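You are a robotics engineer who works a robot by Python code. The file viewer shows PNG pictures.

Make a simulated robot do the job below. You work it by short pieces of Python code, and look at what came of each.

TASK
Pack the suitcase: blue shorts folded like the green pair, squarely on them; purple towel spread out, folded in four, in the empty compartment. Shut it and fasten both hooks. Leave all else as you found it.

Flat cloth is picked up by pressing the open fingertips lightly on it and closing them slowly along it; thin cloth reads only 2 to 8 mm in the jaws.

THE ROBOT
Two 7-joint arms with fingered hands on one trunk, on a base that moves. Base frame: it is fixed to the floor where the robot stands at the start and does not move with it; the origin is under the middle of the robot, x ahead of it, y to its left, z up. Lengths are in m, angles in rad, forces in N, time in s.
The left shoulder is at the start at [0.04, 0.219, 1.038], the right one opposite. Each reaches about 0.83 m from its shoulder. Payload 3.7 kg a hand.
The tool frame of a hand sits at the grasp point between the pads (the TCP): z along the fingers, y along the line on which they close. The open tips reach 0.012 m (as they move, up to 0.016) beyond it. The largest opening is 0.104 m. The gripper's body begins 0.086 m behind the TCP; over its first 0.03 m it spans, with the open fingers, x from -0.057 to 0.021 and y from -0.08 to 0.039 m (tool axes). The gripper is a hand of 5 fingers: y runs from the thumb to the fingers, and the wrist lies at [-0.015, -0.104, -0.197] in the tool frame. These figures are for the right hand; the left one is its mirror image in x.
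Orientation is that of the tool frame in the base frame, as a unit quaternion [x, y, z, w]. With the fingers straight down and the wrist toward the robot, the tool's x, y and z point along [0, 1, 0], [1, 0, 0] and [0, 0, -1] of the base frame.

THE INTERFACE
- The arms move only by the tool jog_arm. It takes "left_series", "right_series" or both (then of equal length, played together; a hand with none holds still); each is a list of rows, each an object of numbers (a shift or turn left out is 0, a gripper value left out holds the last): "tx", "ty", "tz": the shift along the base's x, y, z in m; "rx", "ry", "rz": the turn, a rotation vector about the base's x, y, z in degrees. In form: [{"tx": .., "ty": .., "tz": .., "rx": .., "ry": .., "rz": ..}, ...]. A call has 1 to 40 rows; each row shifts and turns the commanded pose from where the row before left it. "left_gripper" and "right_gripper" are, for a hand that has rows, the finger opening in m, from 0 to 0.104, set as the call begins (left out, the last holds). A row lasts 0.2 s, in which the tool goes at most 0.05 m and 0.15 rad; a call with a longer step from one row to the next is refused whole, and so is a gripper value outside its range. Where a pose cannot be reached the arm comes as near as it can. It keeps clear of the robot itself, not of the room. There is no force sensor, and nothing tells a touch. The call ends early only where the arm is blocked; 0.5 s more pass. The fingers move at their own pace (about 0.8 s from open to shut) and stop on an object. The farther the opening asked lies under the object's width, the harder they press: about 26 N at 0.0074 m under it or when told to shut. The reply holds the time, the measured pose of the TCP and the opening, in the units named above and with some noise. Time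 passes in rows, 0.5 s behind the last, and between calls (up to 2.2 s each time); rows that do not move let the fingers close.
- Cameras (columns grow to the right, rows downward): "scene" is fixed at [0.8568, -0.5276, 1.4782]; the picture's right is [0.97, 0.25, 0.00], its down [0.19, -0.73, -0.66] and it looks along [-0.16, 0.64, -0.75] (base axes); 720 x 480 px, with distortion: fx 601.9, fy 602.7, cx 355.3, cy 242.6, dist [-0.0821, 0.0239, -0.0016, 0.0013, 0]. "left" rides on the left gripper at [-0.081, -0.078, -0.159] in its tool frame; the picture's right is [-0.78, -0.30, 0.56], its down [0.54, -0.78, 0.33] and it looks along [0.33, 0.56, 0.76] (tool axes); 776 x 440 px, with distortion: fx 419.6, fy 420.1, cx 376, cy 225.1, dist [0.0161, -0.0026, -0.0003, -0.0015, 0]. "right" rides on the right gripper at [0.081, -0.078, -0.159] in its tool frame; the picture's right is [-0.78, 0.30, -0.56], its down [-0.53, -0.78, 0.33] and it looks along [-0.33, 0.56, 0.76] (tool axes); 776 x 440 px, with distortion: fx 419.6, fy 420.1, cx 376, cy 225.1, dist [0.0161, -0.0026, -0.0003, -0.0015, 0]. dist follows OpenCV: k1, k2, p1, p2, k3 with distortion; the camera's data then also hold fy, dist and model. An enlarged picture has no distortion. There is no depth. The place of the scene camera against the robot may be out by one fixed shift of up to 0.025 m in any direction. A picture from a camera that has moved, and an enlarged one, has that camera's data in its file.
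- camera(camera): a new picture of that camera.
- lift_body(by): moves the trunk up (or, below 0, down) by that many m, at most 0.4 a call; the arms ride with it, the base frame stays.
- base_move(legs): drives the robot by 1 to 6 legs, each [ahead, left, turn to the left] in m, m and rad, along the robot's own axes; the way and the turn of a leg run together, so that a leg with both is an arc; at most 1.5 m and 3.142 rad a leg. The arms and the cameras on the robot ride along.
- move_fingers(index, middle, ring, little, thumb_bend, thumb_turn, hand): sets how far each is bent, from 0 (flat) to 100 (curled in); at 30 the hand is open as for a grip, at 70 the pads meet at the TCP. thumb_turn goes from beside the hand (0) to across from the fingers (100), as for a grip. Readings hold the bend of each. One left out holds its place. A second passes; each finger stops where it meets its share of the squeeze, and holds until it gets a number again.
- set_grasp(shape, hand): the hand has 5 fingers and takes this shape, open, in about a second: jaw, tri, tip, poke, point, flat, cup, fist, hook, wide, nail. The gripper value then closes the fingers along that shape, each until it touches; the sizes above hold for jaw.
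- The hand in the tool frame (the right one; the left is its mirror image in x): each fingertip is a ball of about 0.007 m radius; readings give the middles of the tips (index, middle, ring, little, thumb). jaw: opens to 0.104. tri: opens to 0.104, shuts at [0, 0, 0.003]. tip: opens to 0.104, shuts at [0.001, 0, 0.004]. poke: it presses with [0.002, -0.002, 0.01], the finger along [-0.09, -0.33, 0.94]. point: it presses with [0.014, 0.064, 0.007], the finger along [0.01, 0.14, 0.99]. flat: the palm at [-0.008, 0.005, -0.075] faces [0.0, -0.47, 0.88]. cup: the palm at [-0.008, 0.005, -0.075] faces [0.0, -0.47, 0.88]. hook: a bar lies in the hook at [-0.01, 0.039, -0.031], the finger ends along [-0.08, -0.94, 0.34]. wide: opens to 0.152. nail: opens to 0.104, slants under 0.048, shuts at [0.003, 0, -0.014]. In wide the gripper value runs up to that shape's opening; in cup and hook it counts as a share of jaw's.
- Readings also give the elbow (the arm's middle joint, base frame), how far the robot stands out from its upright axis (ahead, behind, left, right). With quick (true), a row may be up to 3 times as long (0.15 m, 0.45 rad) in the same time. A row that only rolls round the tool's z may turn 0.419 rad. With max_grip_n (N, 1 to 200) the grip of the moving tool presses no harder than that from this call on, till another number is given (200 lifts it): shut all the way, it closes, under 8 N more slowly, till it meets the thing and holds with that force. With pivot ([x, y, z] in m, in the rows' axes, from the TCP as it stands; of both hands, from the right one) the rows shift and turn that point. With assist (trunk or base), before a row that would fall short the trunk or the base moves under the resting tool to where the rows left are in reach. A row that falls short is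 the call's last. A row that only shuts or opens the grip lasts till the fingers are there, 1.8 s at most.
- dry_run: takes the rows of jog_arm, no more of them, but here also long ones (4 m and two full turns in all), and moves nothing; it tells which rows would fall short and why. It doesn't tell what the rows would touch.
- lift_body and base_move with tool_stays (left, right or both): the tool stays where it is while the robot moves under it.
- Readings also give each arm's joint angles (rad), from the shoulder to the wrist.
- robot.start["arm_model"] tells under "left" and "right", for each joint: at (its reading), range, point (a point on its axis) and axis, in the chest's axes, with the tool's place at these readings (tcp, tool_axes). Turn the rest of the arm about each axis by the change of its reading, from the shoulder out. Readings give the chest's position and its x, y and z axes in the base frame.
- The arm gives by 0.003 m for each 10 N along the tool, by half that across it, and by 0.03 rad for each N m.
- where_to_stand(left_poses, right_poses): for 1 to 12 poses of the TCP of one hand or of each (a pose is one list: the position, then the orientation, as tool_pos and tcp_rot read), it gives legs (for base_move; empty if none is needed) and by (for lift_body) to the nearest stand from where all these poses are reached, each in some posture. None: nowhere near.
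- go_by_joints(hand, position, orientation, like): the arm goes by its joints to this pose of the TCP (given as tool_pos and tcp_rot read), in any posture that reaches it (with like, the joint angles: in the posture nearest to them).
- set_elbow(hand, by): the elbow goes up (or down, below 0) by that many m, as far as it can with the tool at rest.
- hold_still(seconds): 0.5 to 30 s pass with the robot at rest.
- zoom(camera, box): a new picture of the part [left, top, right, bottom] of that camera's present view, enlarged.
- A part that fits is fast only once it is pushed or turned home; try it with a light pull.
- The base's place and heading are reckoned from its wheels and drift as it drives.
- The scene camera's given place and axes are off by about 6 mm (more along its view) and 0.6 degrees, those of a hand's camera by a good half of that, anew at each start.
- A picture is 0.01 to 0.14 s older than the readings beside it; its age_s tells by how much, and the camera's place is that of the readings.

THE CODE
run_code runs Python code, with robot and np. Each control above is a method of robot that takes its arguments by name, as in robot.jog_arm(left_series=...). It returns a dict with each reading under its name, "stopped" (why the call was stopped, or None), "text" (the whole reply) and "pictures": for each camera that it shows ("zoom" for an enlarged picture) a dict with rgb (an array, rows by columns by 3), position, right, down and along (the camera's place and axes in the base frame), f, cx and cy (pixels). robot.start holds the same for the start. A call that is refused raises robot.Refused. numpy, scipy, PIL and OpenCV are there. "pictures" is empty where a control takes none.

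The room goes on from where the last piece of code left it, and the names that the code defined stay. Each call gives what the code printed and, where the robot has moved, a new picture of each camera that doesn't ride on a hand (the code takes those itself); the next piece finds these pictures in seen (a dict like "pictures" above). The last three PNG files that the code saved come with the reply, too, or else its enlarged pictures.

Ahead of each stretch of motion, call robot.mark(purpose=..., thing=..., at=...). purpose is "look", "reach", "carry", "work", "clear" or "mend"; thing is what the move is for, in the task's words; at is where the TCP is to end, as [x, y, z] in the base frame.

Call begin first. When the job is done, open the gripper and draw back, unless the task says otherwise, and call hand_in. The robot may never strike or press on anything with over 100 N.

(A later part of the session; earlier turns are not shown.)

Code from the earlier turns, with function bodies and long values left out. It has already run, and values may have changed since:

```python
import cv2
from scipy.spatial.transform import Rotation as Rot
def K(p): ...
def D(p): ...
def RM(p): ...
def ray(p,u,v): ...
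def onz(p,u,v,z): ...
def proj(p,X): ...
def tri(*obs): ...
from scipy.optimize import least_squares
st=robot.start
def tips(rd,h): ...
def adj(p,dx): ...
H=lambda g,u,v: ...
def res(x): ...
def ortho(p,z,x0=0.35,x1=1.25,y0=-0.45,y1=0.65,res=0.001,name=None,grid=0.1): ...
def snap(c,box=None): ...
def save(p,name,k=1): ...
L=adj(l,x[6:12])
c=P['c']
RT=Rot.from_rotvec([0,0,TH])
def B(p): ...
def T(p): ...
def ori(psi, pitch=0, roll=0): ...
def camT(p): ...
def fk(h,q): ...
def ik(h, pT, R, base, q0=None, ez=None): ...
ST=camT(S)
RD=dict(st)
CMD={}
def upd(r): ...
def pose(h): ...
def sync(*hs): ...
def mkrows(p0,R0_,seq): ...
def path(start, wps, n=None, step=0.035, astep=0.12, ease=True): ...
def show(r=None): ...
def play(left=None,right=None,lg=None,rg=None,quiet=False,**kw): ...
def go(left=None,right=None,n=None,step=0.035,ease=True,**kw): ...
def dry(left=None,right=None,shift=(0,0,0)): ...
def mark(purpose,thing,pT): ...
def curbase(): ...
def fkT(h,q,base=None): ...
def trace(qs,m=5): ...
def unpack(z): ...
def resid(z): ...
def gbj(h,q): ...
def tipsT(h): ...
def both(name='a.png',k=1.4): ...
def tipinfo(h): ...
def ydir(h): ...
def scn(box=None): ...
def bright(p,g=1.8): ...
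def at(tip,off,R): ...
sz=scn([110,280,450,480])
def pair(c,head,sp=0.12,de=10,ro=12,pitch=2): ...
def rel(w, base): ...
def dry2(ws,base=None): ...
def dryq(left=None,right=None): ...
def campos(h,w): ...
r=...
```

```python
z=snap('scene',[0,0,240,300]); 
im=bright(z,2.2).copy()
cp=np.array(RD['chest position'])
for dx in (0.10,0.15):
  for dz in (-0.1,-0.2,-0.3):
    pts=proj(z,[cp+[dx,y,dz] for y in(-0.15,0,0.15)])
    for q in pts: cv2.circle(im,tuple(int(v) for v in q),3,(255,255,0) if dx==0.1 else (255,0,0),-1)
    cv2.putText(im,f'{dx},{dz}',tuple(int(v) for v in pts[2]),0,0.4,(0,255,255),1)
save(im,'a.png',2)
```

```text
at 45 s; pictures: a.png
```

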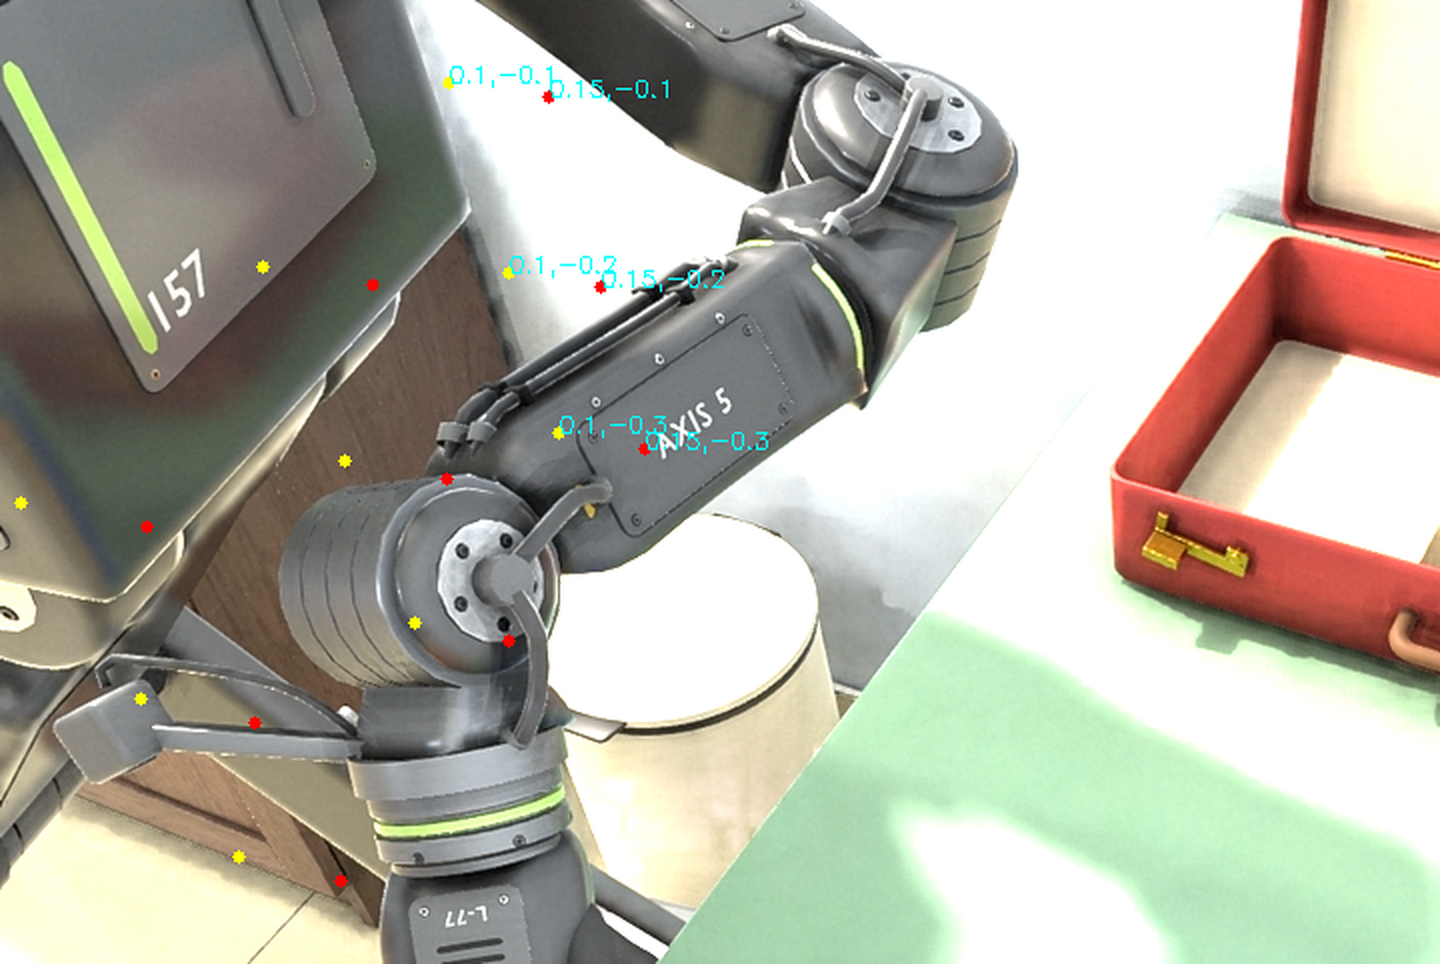

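```python
f=lambda v:np.r_[proj(z,cp+[v[0],v[1],v[2]])[0]-[470/2,210/2],proj(z,cp+[v[0],-v[1],v[2]])[0]-[110/2,600/2]]
so=least_squares(f,[0.12,0.13,-0.2]); print('chest corner rel',so.x,so.fun)
import itertools
def wr(h,w): return w[0]+(RT.inv()*w[1]).apply([-0.015 if h=='right' else 0.015,-0.104,-0.197])
def shoulder(h,base):
    Rb=Rot.from_euler('z',base[2],degrees=True); return Rb.apply([0.038,0.219 if h=='left' else -0.219,0])+[base[0],base[1],base[3]]
def pair2(c,head,sp=0.12,dl=15,dr=15,rl=12,rr=12,pl=2,pr=2):
    Rh=Rot.from_euler('z',head,degrees=True); c=np.array(c,float); out=[]
    for sg,de,ro,pi in((1,dl,rl,pl),(-1,dr,rr,pr)):
        Rp=RT*Rh*Rot.from_euler('y',-pi,degrees=True)*RT.inv()
        out.append((c+Rh.apply([0,sg*sp/2,0]),Rp*ori(-sg*de,0,-sg*ro)))
    return out
kw=dict(dl=30,dr=0,rl=24,rr=0)
lay=[pair2((0.72,0.15,1.0),45,**kw),pair2((0.85,0.3,1.02),80,pl=10,pr=20,**kw),pair2((0.865,0.50,0.97),90,pl=15,pr=30,**kw),pair2((0.865,0.42,0.89),90,pl=20,pr=30,**kw),pair2((0.865,0.36,0.825),90,pl=25,pr=30,**kw)]
for w in lay: print('wr',wr('left',w[0]).round(2),wr('right',w[1]).round(2),'cam gap',np.linalg.norm(campos('left',w[0])-campos('right',w[1])).round(3))
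for base in [(0.33,0.14,35,1.137),(0.33,0.14,30,1.137),(0.33,0.17,30,1.137),(0.35,0.15,25,1.137),(0.32,0.13,40,1.137)]:
    print(base,[np.linalg.norm(wr('right',w[1])-shoulder('right',base)).round(3) for w in lay],[np.linalg.norm(wr('left',w[0])-shoulder('left',base)).round(3) for w in lay])
    r=dry2(lay,base)
```

```text
chest corner rel [ 0.09868067  0.13831047 -0.1580203 ] [-0.20927116 -0.19242684  0.16766295  0.15416769]
wr [0.55 0.25 1.17] [0.69 0.02 1.19] cam gap 0.073
wr [0.65 0.26 1.18] [0.9  0.12 1.17] cam gap 0.085
wr [0.67 0.41 1.13] [0.94 0.31 1.09] cam gap 0.094
wr [0.67 0.32 1.04] [0.94 0.23 1.01] cam gap 0.085
wr [0.67 0.25 0.96] [0.94 0.17 0.94] cam gap 0.077
(0.33, 0.14, 35, 1.137) [np.float64(0.218), np.float64(0.434), np.float64(0.562), np.float64(0.533), np.float64(0.528)] [np.float64(0.327), np.float64(0.422), np.float64(0.442), np.float64(0.448), np.float64(0.478)]
['right hand would fall short: row 1 (row 1: joint 4 at its end (1 is at the shoulder); short by 0.011 m and 0.017 rad; another posture of the arm reaches the last pose; with assist the robot looks for a place from which the rows are in reach)']
(0.33, 0.14, 30, 1.137) [np.float64(0.235), np.float64(0.451), np.float64(0.581), np.float64(0.551), np.float64(0.545)] [np.float64(0.313), np.float64(0.406), np.float64(0.423), np.float64(0.431), np.float64(0.464)]
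['every row is in reach']
(0.33, 0.17, 30, 1.137) [np.float64(0.23), np.float64(0.442), np.float64(0.564), np.float64(0.538), np.float64(0.534)] [np.float64(0.323), np.float64(0.413), np.float64(0.42), np.float64(0.434), np.float64(0.471)]
['every row is in reach']
(0.35, 0.15, 25, 1.137) [np.float64(0.231), np.float64(0.448), np.float64(0.579), np.float64(0.548), np.float64(0.542)] [np.float64(0.283), np.float64(0.373), np.float64(0.383), np.float64(0.395), np.float64(0.433)]
['every row is in reach']
(0.32, 0.13, 40, 1.137) [np.float64(0.215), np.float64(0.429), np.float64(0.557), np.float64(0.528), np.float64(0.524)] [np.float64(0.349), np.float64(0.445), np.float64(0.472), np.float64(0.474), np.float64(0.5)]
['right hand would fall short: row 1 (row 1: joint 4 at its end (1 is at the shoulder); short by 0.014 m and 0.035 rad; another posture of the arm reaches the last pose; with assist the robot looks for a place from which the rows are in reach)']
at 45 s; pictures: scene
```

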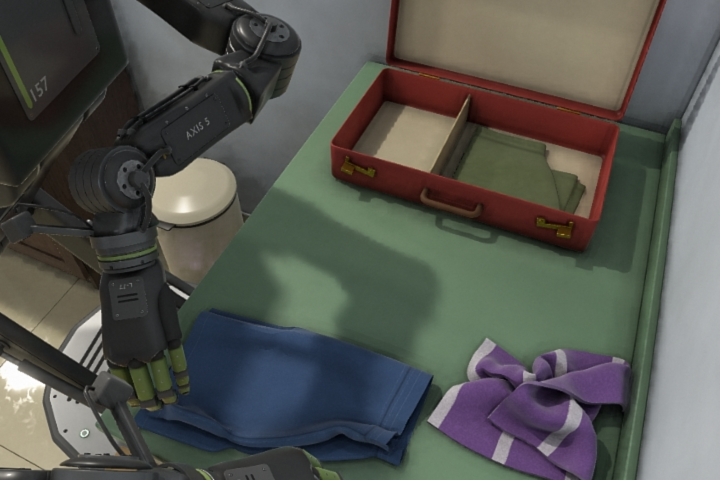

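```python
def onplane(p,u,v,ax,val):
    o,d=ray(p,u,v); return o+d*(val-o[ax])/d[ax]
LT=camT(L)
for n,(a,b) in dict(topfar=(33,35),botfar=(441,217),innertop=(40,72),innerbot=(420,238)).items(): print(n,onplane(LT,a/2,b/2,0,1.012).round(3))
cT=camT(c)
print('rim',[T(onz(c,u/2,v/2,0.822)).round(3) for u,v in [(66,463),(1230,793),(1320,378),(293,140)]])
print('lid near edge',onplane(ST,783/2,0,0,0.570).round(3),onplane(ST,773/2,122/2,0,0.570).round(3))
C0=(0.660,-0.103)
w=pair((*C0,0.782),0,0.12,15,12,2)
mark('reach','blue shorts, crotch line',(*C0,0.765))
Lw=[((0.61,-0.06,0.86),ori(-30,0,-8)),(w[0][0]+[0,0.005,0.03],w[0][1]),w[0]]
Rw=[((0.75,-0.25,0.875),ori(35,0,8)),(w[1][0]+[0.005,-0.015,0.03],w[1][1]),w[1]]
a=path(CMD['left'],Lw,12); b=path(CMD['right'],Rw,12)
print([np.linalg.norm(campos('left',i)-campos('right',j)).round(3) for i,j in zip(a,b)])
print([np.linalg.norm(i[0]-campos('right',j)).round(3) for i,j in zip(a,b)])
print([np.linalg.norm(wr('left',i)-campos('right',j)).round(3) for i,j in zip(a,b)])
```

```text
topfar [1.012 0.604 1.074]
botfar [1.012 0.553 0.828]
innertop [1.012 0.627 1.061]
innerbot [1.012 0.582 0.825]
rim [array([0.572, 0.3  , 0.822]), array([1.013, 0.301, 0.822]), array([1.012, 0.55 , 0.822]), array([0.571, 0.541, 0.822])]
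lid near edge [0.57  0.57  0.949] [0.57  0.558 0.83 ]
[np.float64(0.237), np.float64(0.238), np.float64(0.235), np.float64(0.23), np.float64(0.217), np.float64(0.193), np.float64(0.163), np.float64(0.133), np.float64(0.109), np.float64(0.092), np.float64(0.082), np.float64(0.071)]
[np.float64(0.225), np.float64(0.232), np.float64(0.239), np.float64(0.244), np.float64(0.244), np.float64(0.235), np.float64(0.222), np.float64(0.217), np.float64(0.22), np.float64(0.221), np.float64(0.219), np.float64(0.216)]
[np.float64(0.246), np.float64(0.258), np.float64(0.268), np.float64(0.274), np.float64(0.274), np.float64(0.264), np.float64(0.247), np.float64(0.229), np.float64(0.213), np.float64(0.198), np.float64(0.188), np.float64(0.177)]
at 45 s; pictures: none, as the robot has not moved
```

```python
_play=play
def play(left=None,right=None,lg=None,rg=None,quiet=False,**kw):
    a={}; n=max(len(left or []),len(right or []))
    for h,sq,g in(('left',left,lg),('right',right,rg)):
        if sq is None: continue
        sq=list(sq)+[sq[-1]]*(n-len(sq)); a[h+'_series']=mkrows(*CMD[h],sq)
        if g is not None: a[h+'_gripper']=g
    r=upd(robot.jog_arm(**a,**kw))
    for h,sq in(('left',left),('right',right)):
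        if sq is not None: CMD[h]=(np.array(sq[-1][0],float),sq[-1][1])
    extra=[ln for ln in r['text'].split('\n') if ln.split(':')[0] not in st and 'joints allow' not in ln]
    if extra: print('TEXT',extra)
    if not quiet or r.get('stopped'): show(r)
    return r
go(left=Lw,right=Rw,n=12,lg=0.075,rg=0.075)
print(tipsT('left').round(4),tipsT('right').round(4))
both(); save(bright(scn([100,200,460,480]),1.5),'b.png',2)
```

```text
left T [ 0.6588 -0.0447  0.7822] err [-1.2 -1.7  0.2] aerr 0.5 w 0.0774 elb [0.49 0.32 0.98] q [1.033, 0.138, -1.532, 1.677, 0.469, -1.143, 1.285]
right T [ 0.6596 -0.163   0.7818] err [-0.4 -0.  -0.2] aerr 0.2 w 0.0746 elb [ 0.4  -0.47  1.06] q [0.621, 1.319, -1.145, 2.145, 0.614, -0.695, 1.089]
t 47.5 base [0.2215, 0.0009, -0.004] chest [0.2221, -0.0035, 1.1368]
[[ 0.6993 -0.0633  0.781 ]
 [ 0.7056 -0.0473  0.7775]
 [ 0.7092 -0.0314  0.7788]
 [ 0.7141 -0.0142  0.79  ]
 [ 0.6154 -0.0335  0.7787]] [[ 0.7013 -0.1448  0.7805]
 [ 0.7047 -0.161   0.777 ]
 [ 0.7099 -0.1767  0.7786]
 [ 0.7153 -0.1947  0.7883]
 [ 0.6154 -0.1749  0.7776]]
at 48 s; pictures: scene, a.png, b.png
```

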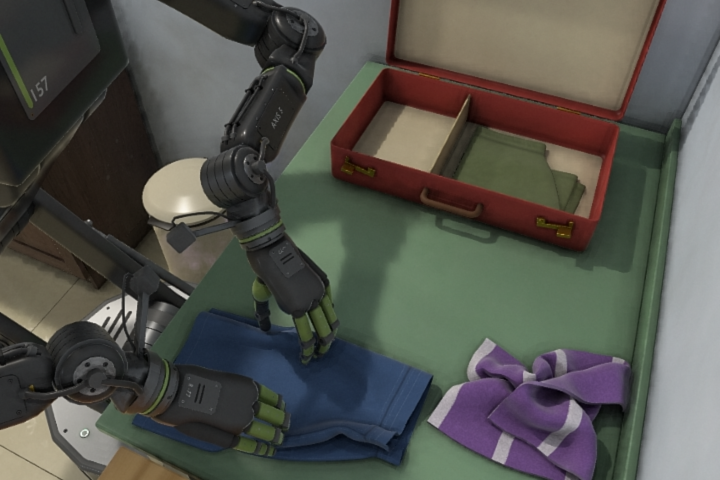

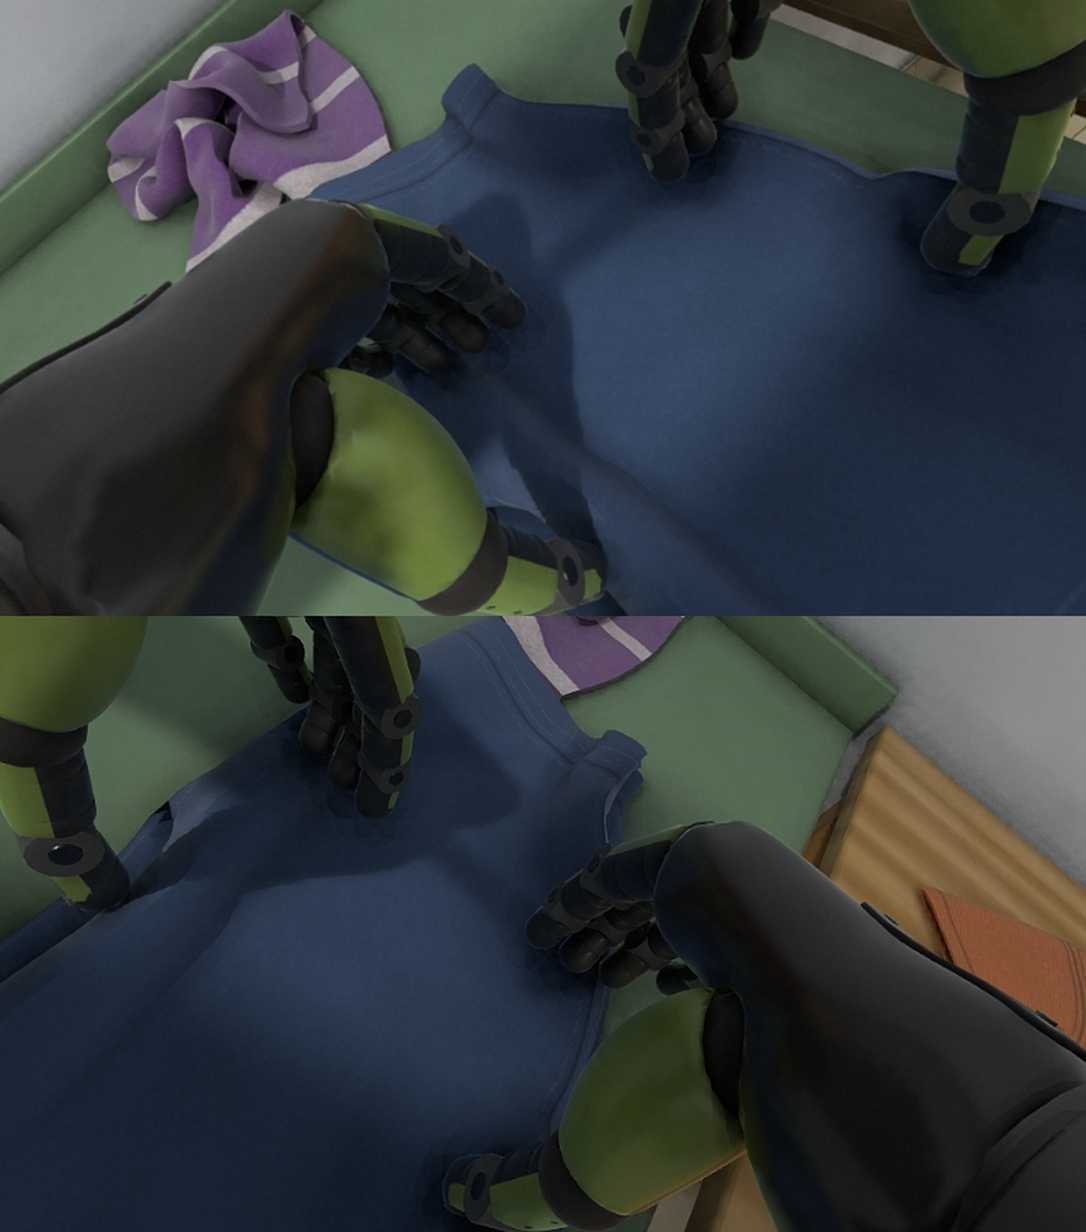

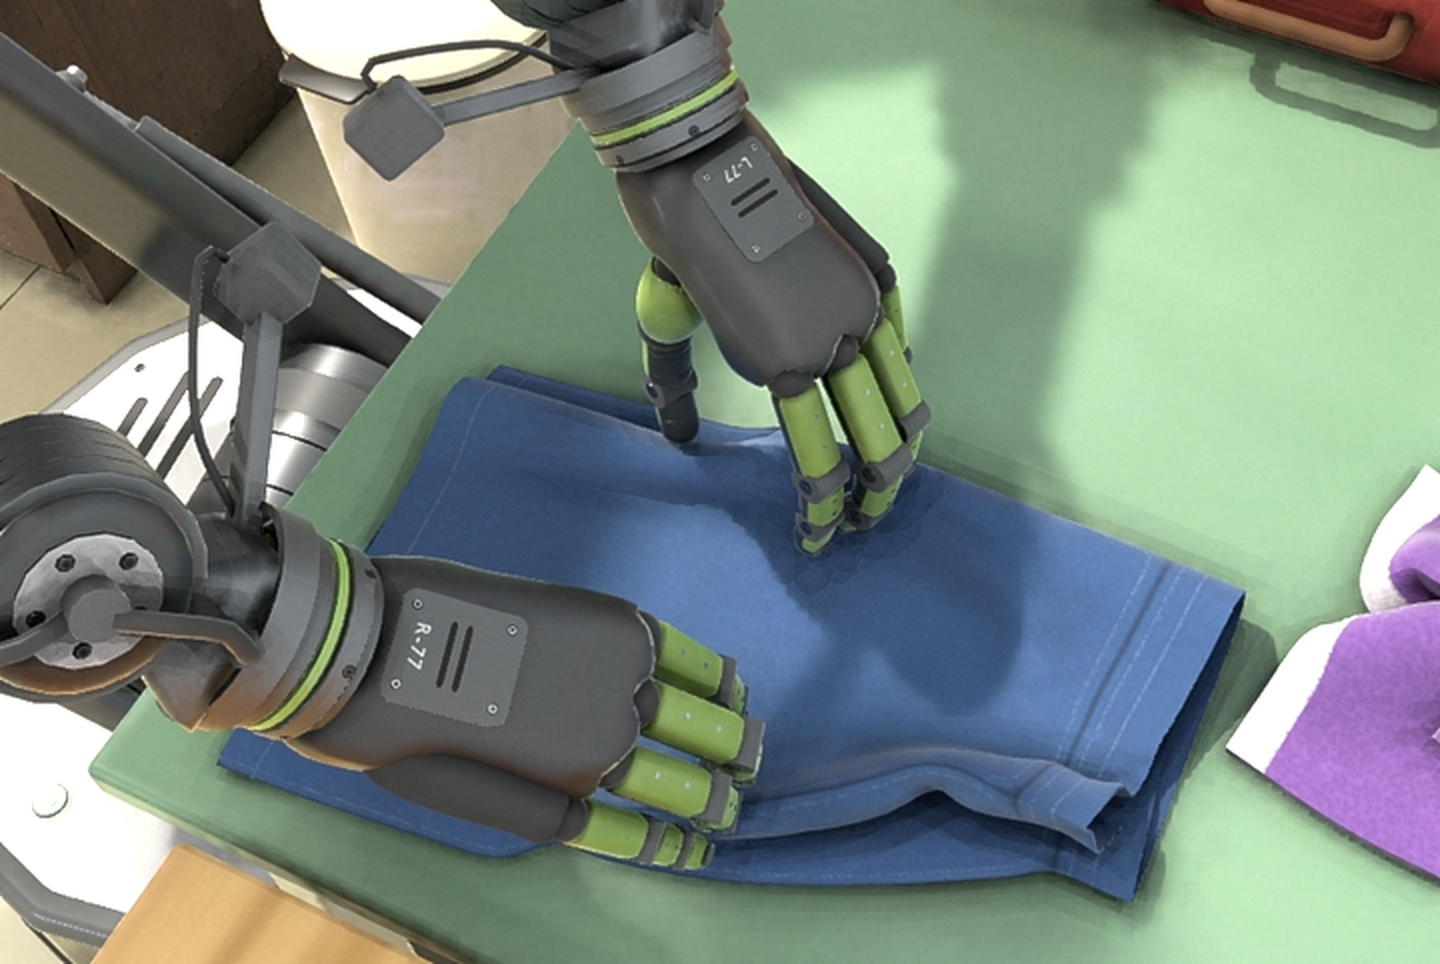

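```python
w=pair((0.660,-0.106,0.0),0,0.112,15,12,2)
def setz(w,z): return (np.r_[w[0][:2],z],w[1])
go(left=[setz(w[0],0.772),setz(w[0],0.762)],right=[setz(w[1],0.772),setz(w[1],0.760)],n=4,quiet=True)
tipinfo('left');tipinfo('right')
both()
```

```text
left z cmd 0.762 meas 0.7648 tips [[-0.0059, 0.0323, 0.0036], [0.0109, 0.0326, 0.0029], [-0.0001, -0.0329, 0.0028]] w 0.0496
right z cmd 0.76 meas 0.7618 tips [[0.0061, 0.0449, 0.004], [-0.0109, 0.0451, 0.0045], [-0.0005, -0.0459, 0.0027]] w 0.0748
at 49 s; pictures: scene, a.png
```

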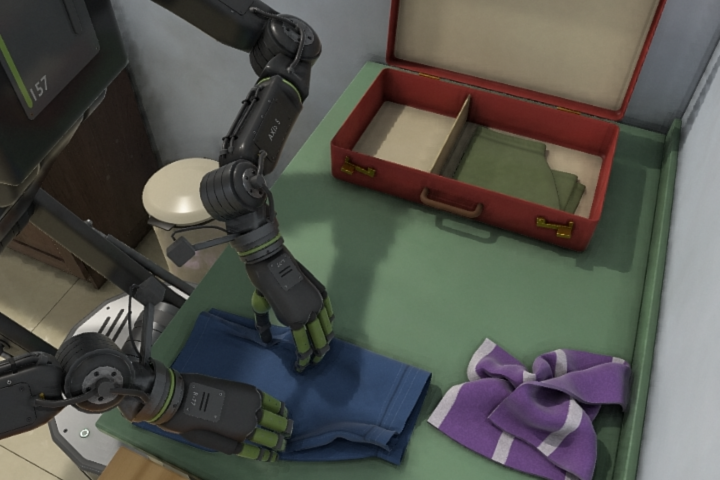

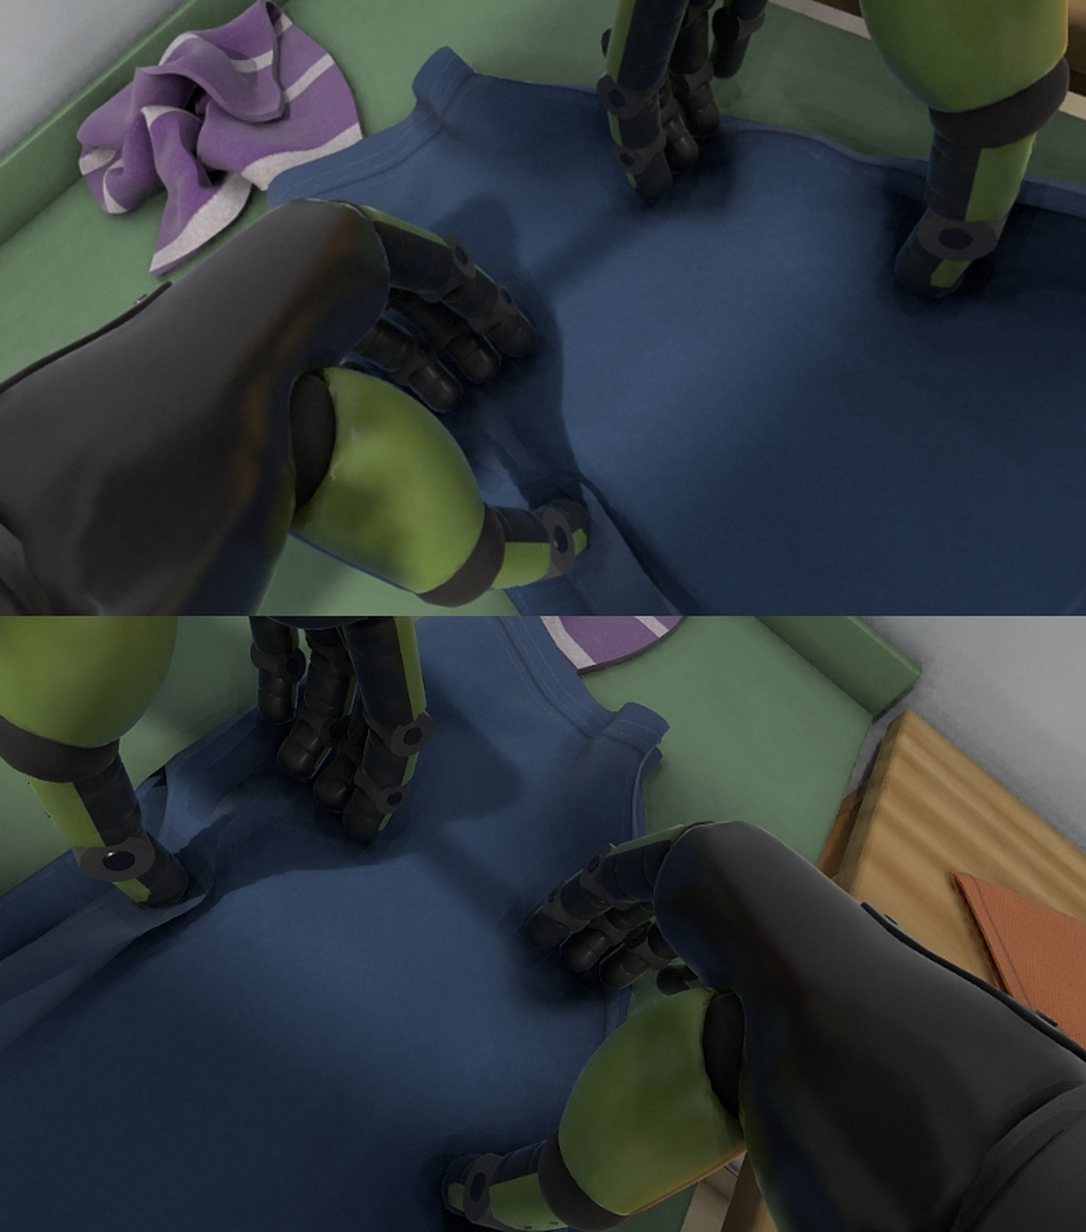

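```python
print(RD['text'])
save(np.vstack([bright(snap('right',[0,0,330,260]),2.2),bright(snap('left',[200,150,560,440]),2.0)]),'a.png',1.4)
save(bright(scn([200,270,360,400]),1.6),'b.png',1.6)
```

```text
time: 49.1
left_tool_pos: [0.6424, -0.1541, 0.7648]
left_tcp_rot: [0.838, 0.536, -0.074, 0.069]
left_grip_width: 0.0496
left_shape: jaw
left_bend: [50.0, 51.0, 55.0, 55.0, 52.0, 100.0]
left_fingertips: [[-0.0059, 0.0323, 0.0036], [0.0109, 0.0326, 0.0029], [0.027, 0.0267, -0.0002], [0.0423, 0.0292, -0.012], [-0.0001, -0.0329, 0.0028]]
left_joint angles: [1.0, 0.113, -1.546, 1.625, 0.435, -1.108, 1.285]
left_elbow: [0.5282, 0.234, 0.9661]
right_tool_pos: [0.6265, -0.2632, 0.7618]
right_tcp_rot: [0.664, 0.741, 0.079, -0.064]
right_grip_width: 0.0748
right_shape: jaw
right_bend: [41.0, 41.0, 41.0, 43.0, 41.0, 99.0]
right_fingertips: [[0.0061, 0.0449, 0.004], [-0.0109, 0.0451, 0.0045], [-0.0279, 0.0456, 0.0007], [-0.0431, 0.0457, -0.0141], [-0.0005, -0.0459, 0.0027]]
right_joint angles: [0.583, 1.286, -1.152, 2.098, 0.553, -0.665, 1.108]
right_elbow: [0.3252, -0.5199, 1.0529]
left joints allow a turn about the tool's z of: [0.698, -1.222]
right joints allow a turn about the tool's z of: [2.269, -0.349]
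trunk travel left (down, up): [-0.375, 0.097]
robot x, y, heading: [0.2215, 0.0009, -0.004]
stands out: [0.49, 0.36, 0.28, 0.59]
chest position: [0.221, -0.0031, 1.1368]
chest axes: [[1.0, -0.0011, -0.0006], [0.0011, 1.0, 0.0015], [0.0006, -0.0015, 1.0]]
at 49 s; pictures: a.png, b.png
```

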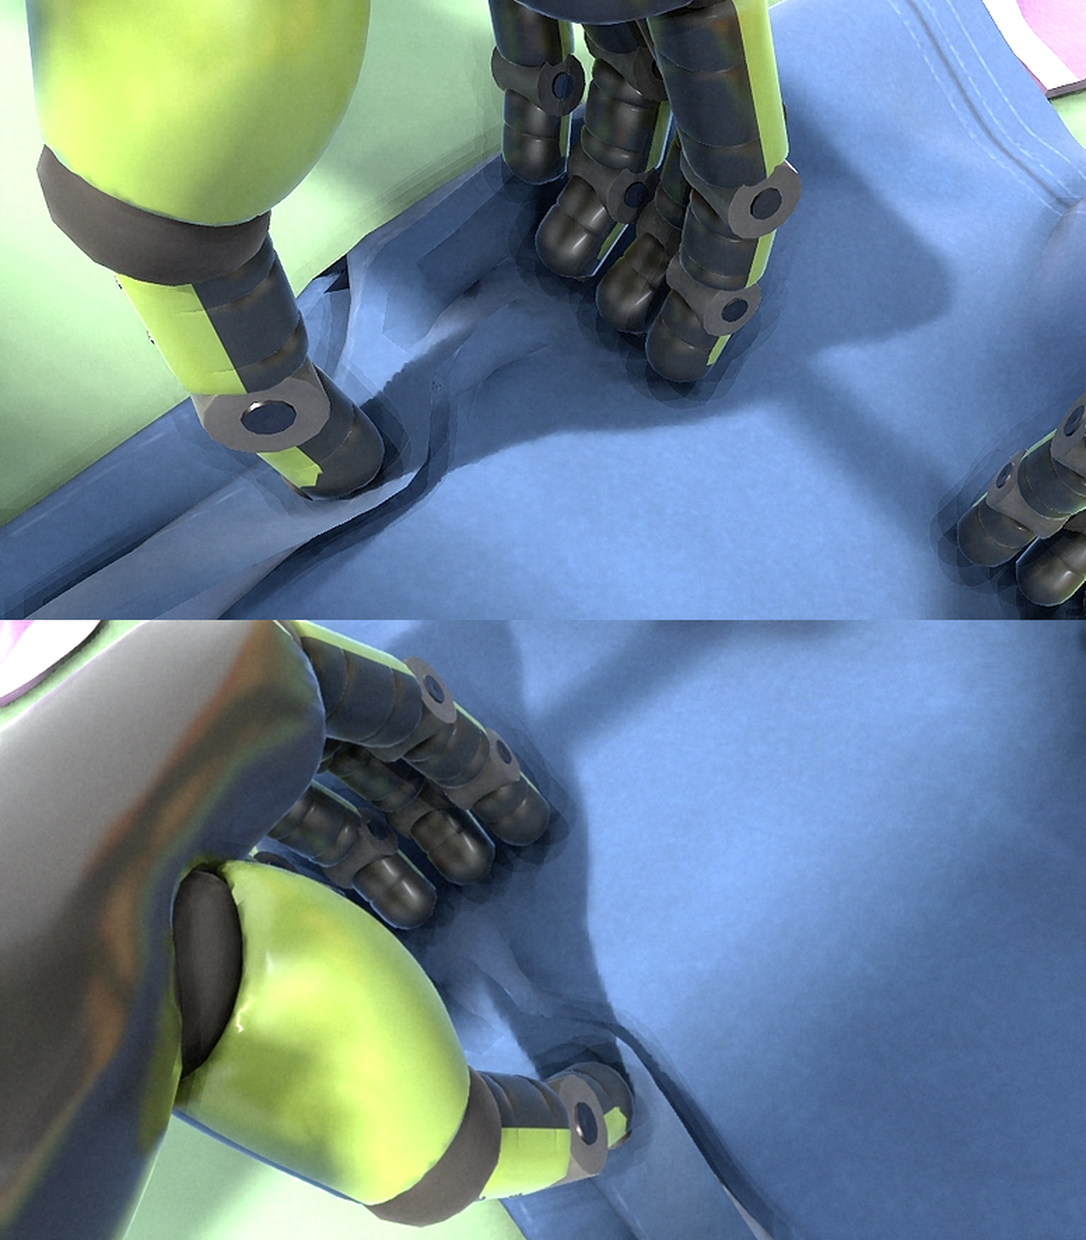

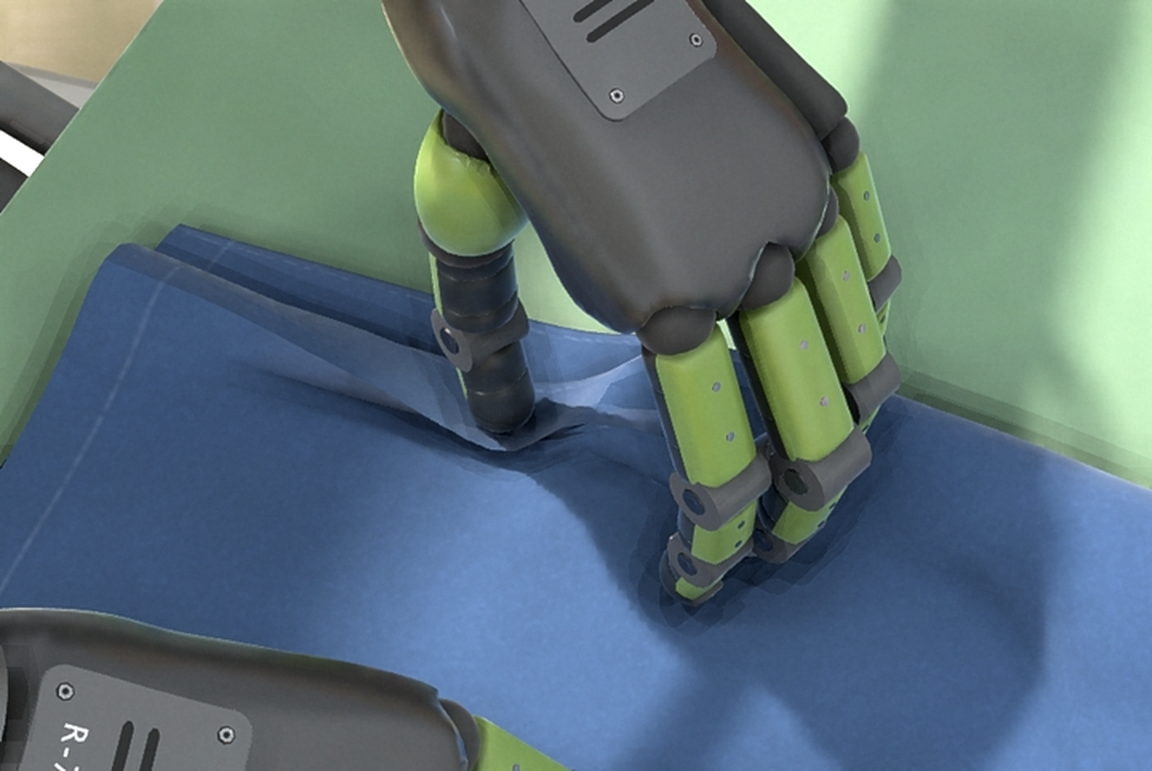

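```python
mark('work','blue shorts, pinch the crotch line',(0.66,-0.106,0.762))
ims=[]
for wl,wr_ in ((0.05,0.056),(0.034,0.038),(0.018,0.02),(0,0)):
    go(left=[setz(w[0],0.7615)],right=[setz(w[1],0.759)],n=1,lg=wl,rg=wr_,quiet=True)
    tipinfo('left');tipinfo('right')
    if wl in(0.034,0): ims.append(np.vstack([bright(snap('left'),1.6),bright(snap('right'),1.8)]))
save(np.hstack(ims),'a.png',1.2); save(bright(scn([100,200,460,480]),1.5),'b.png',2)
```

```text
left z cmd 0.7615 meas 0.7645 tips [[-0.0059, 0.0323, 0.0036], [0.0109, 0.0326, 0.0029], [-0.0001, -0.0329, 0.0028]] w 0.0491
right z cmd 0.759 meas 0.7616 tips [[0.0065, 0.0368, 0.004], [-0.0108, 0.0398, 0.0037], [0.0012, -0.0408, 0.0027]] w 0.0626
left z cmd 0.7615 meas 0.7648 tips [[-0.0059, 0.0246, 0.0046], [0.0109, 0.0259, 0.004], [0.0002, -0.0272, 0.0027]] w 0.0371
right z cmd 0.759 meas 0.7613 tips [[0.0056, 0.0151, 0.0025], [-0.0092, 0.0207, 0.002], [0.0019, -0.0039, -0.0028]] w 0.0274
left z cmd 0.7615 meas 0.7641 tips [[-0.0056, 0.0129, 0.0022], [0.0112, 0.0146, 0.0032], [-0.0026, -0.0055, 0.0002]] w 0.0158
right z cmd 0.759 meas 0.7617 tips [[0.0056, 0.0102, 0.0031], [-0.0114, 0.0148, 0.0022], [0.0003, -0.0122, 0.001]] w 0.0175
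left z cmd 0.7615 meas 0.7647 tips [[-0.0061, 0.0106, 0.0033], [0.0115, 0.0112, 0.0034], [-0.0026, -0.0055, 0.0002]] w 0.0088
right z cmd 0.759 meas 0.7622 tips [[0.006, 0.01, 0.0029], [-0.0109, 0.012, 0.003], [0.0003, -0.008, 0.0015]] w 0.01
at 54 s; pictures: scene, a.png, b.png
```

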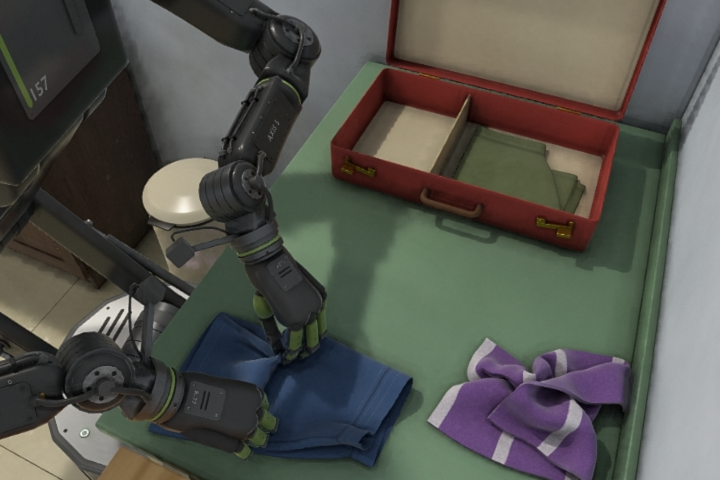

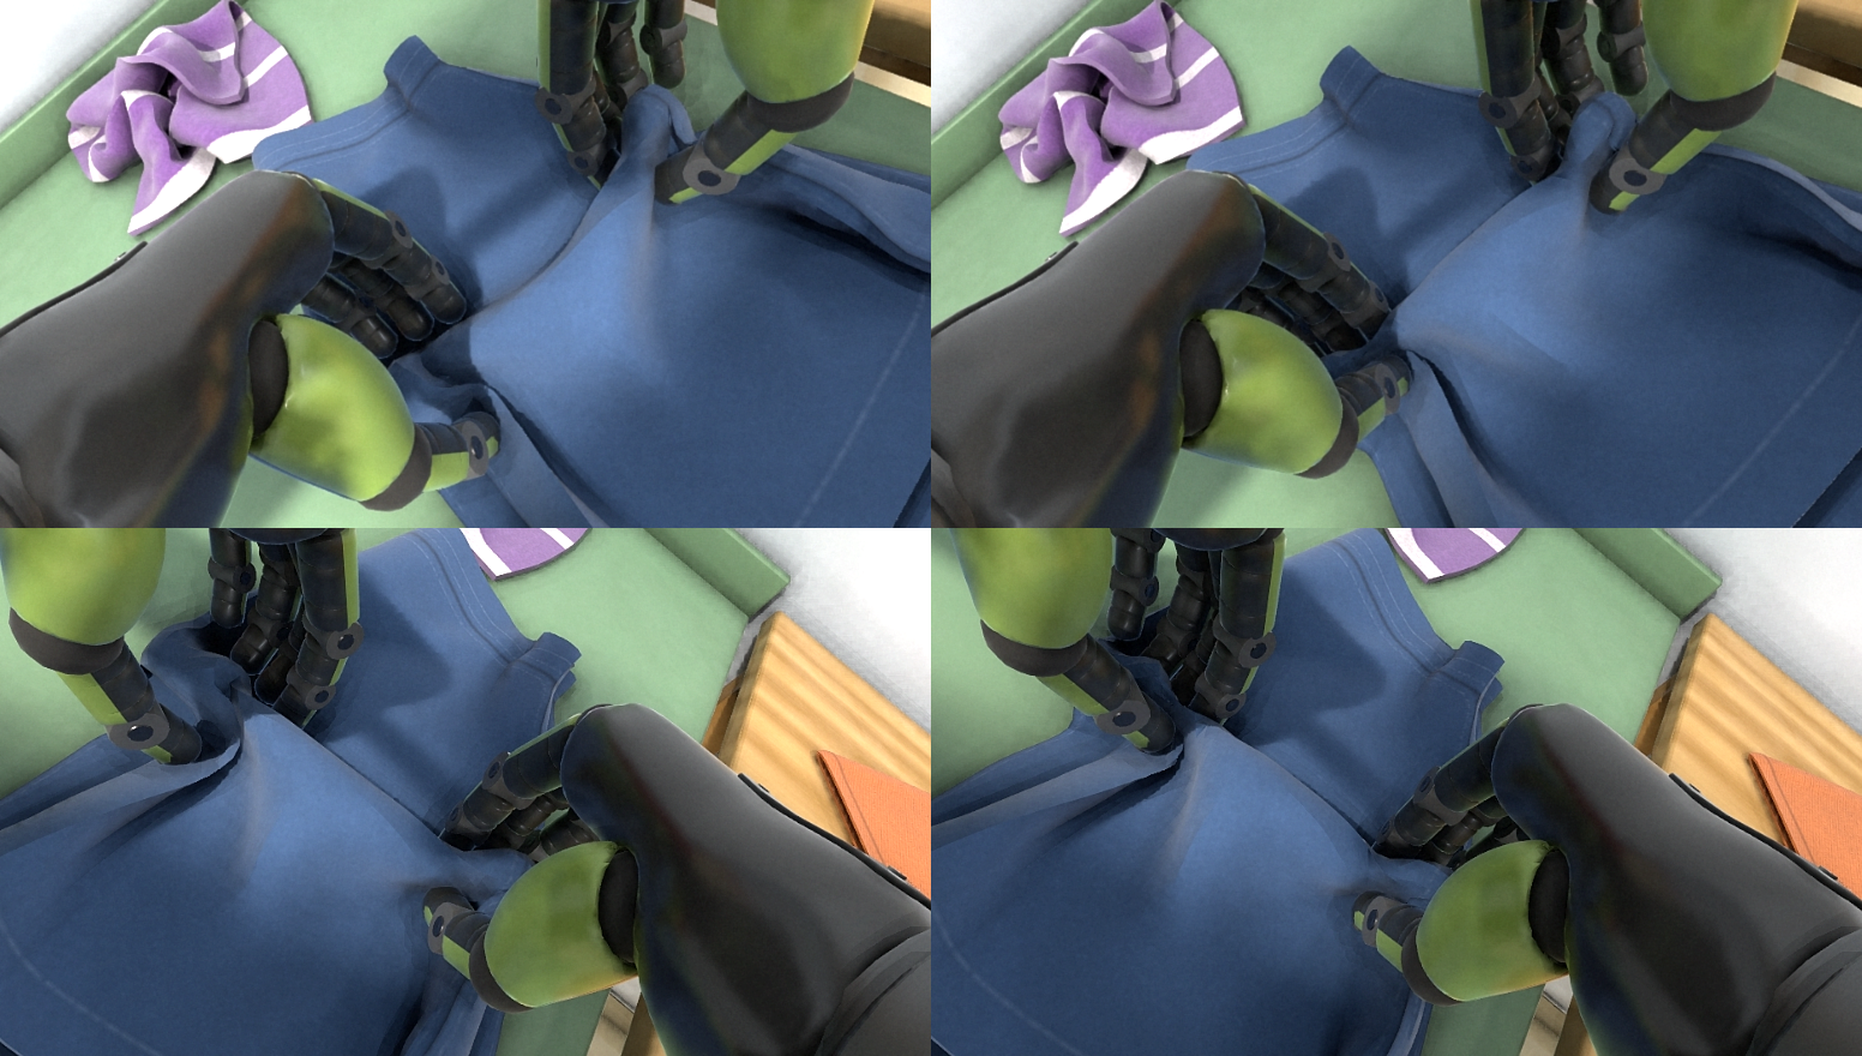

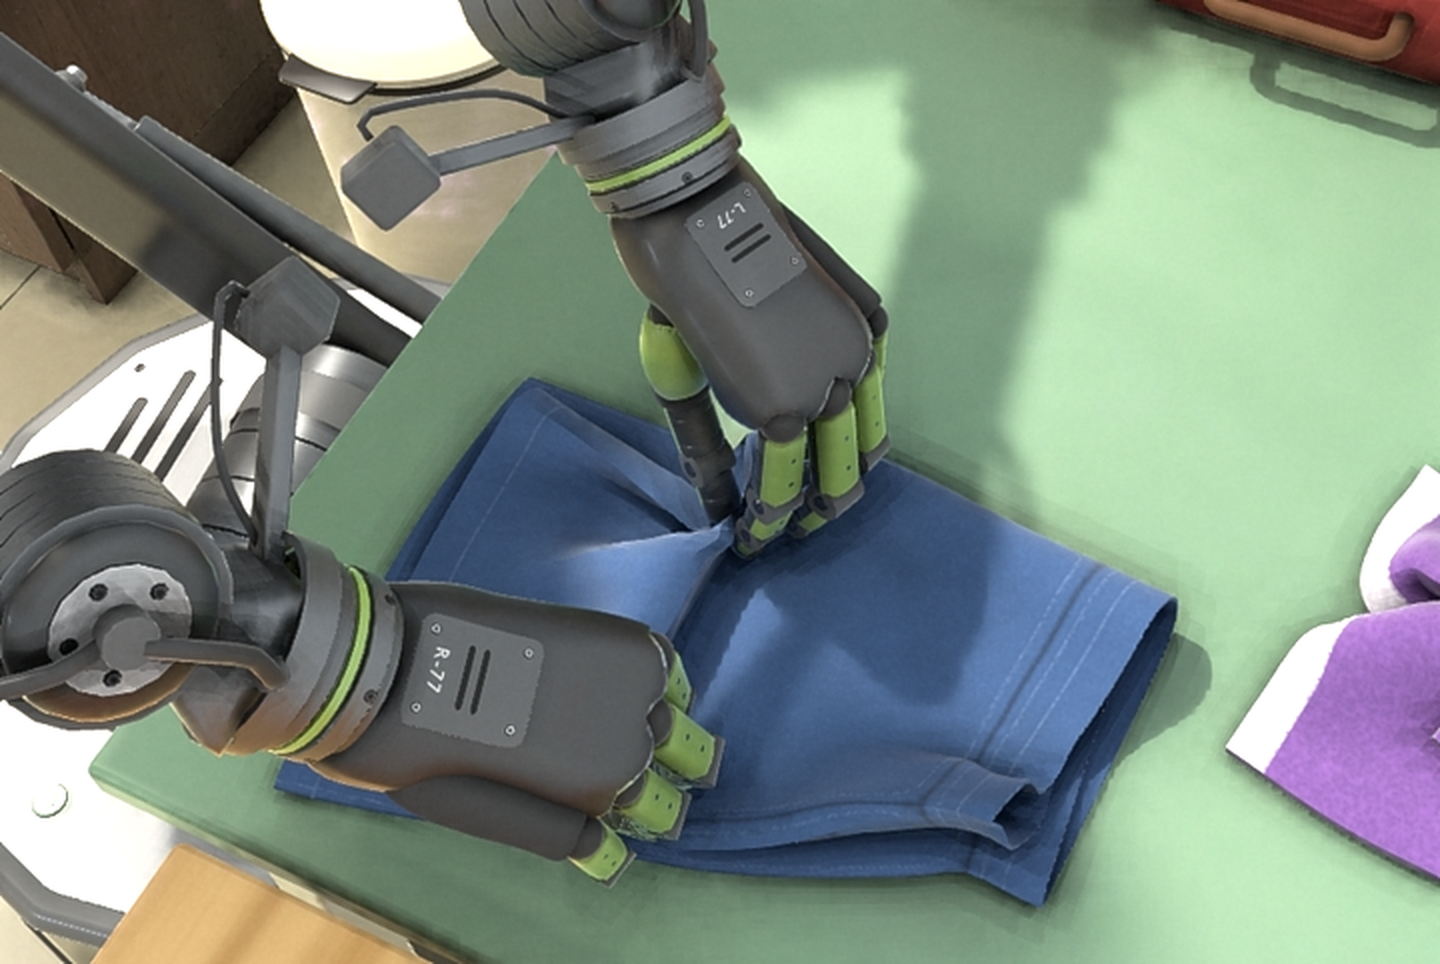

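```python
mark('carry','blue shorts',(0.67,-0.09,1.03))
go(left=[setz(w[0],0.84)],right=[setz(w[1],0.838)],n=6,lg=0,rg=0)
save(np.vstack([bright(snap('left'),1.6),bright(snap('right'),1.8)]),'a.png',1.3); save(bright(scn([100,200,460,480]),1.5),'b.png',2)
```

```text
left T [ 0.659  -0.0521  0.8406] err [-1.  -2.1  0.6] aerr 0.1 w 0.0007 elb [0.5  0.32 1.  ] q [1.114, 0.113, -1.459, 1.747, 0.562, -1.267, 1.276]
right T [ 0.6601 -0.1616  0.8384] err [0.1 0.4 0.4] aerr 0.2 w 0.0027 elb [ 0.4  -0.47  1.09] q [0.714, 1.384, -1.075, 2.239, 0.796, -0.796, 1.021]
t 55.6 base [0.2215, 0.0009, -0.004] chest [0.2221, -0.0035, 1.1369]
at 57 s; pictures: scene, a.png, b.png
```

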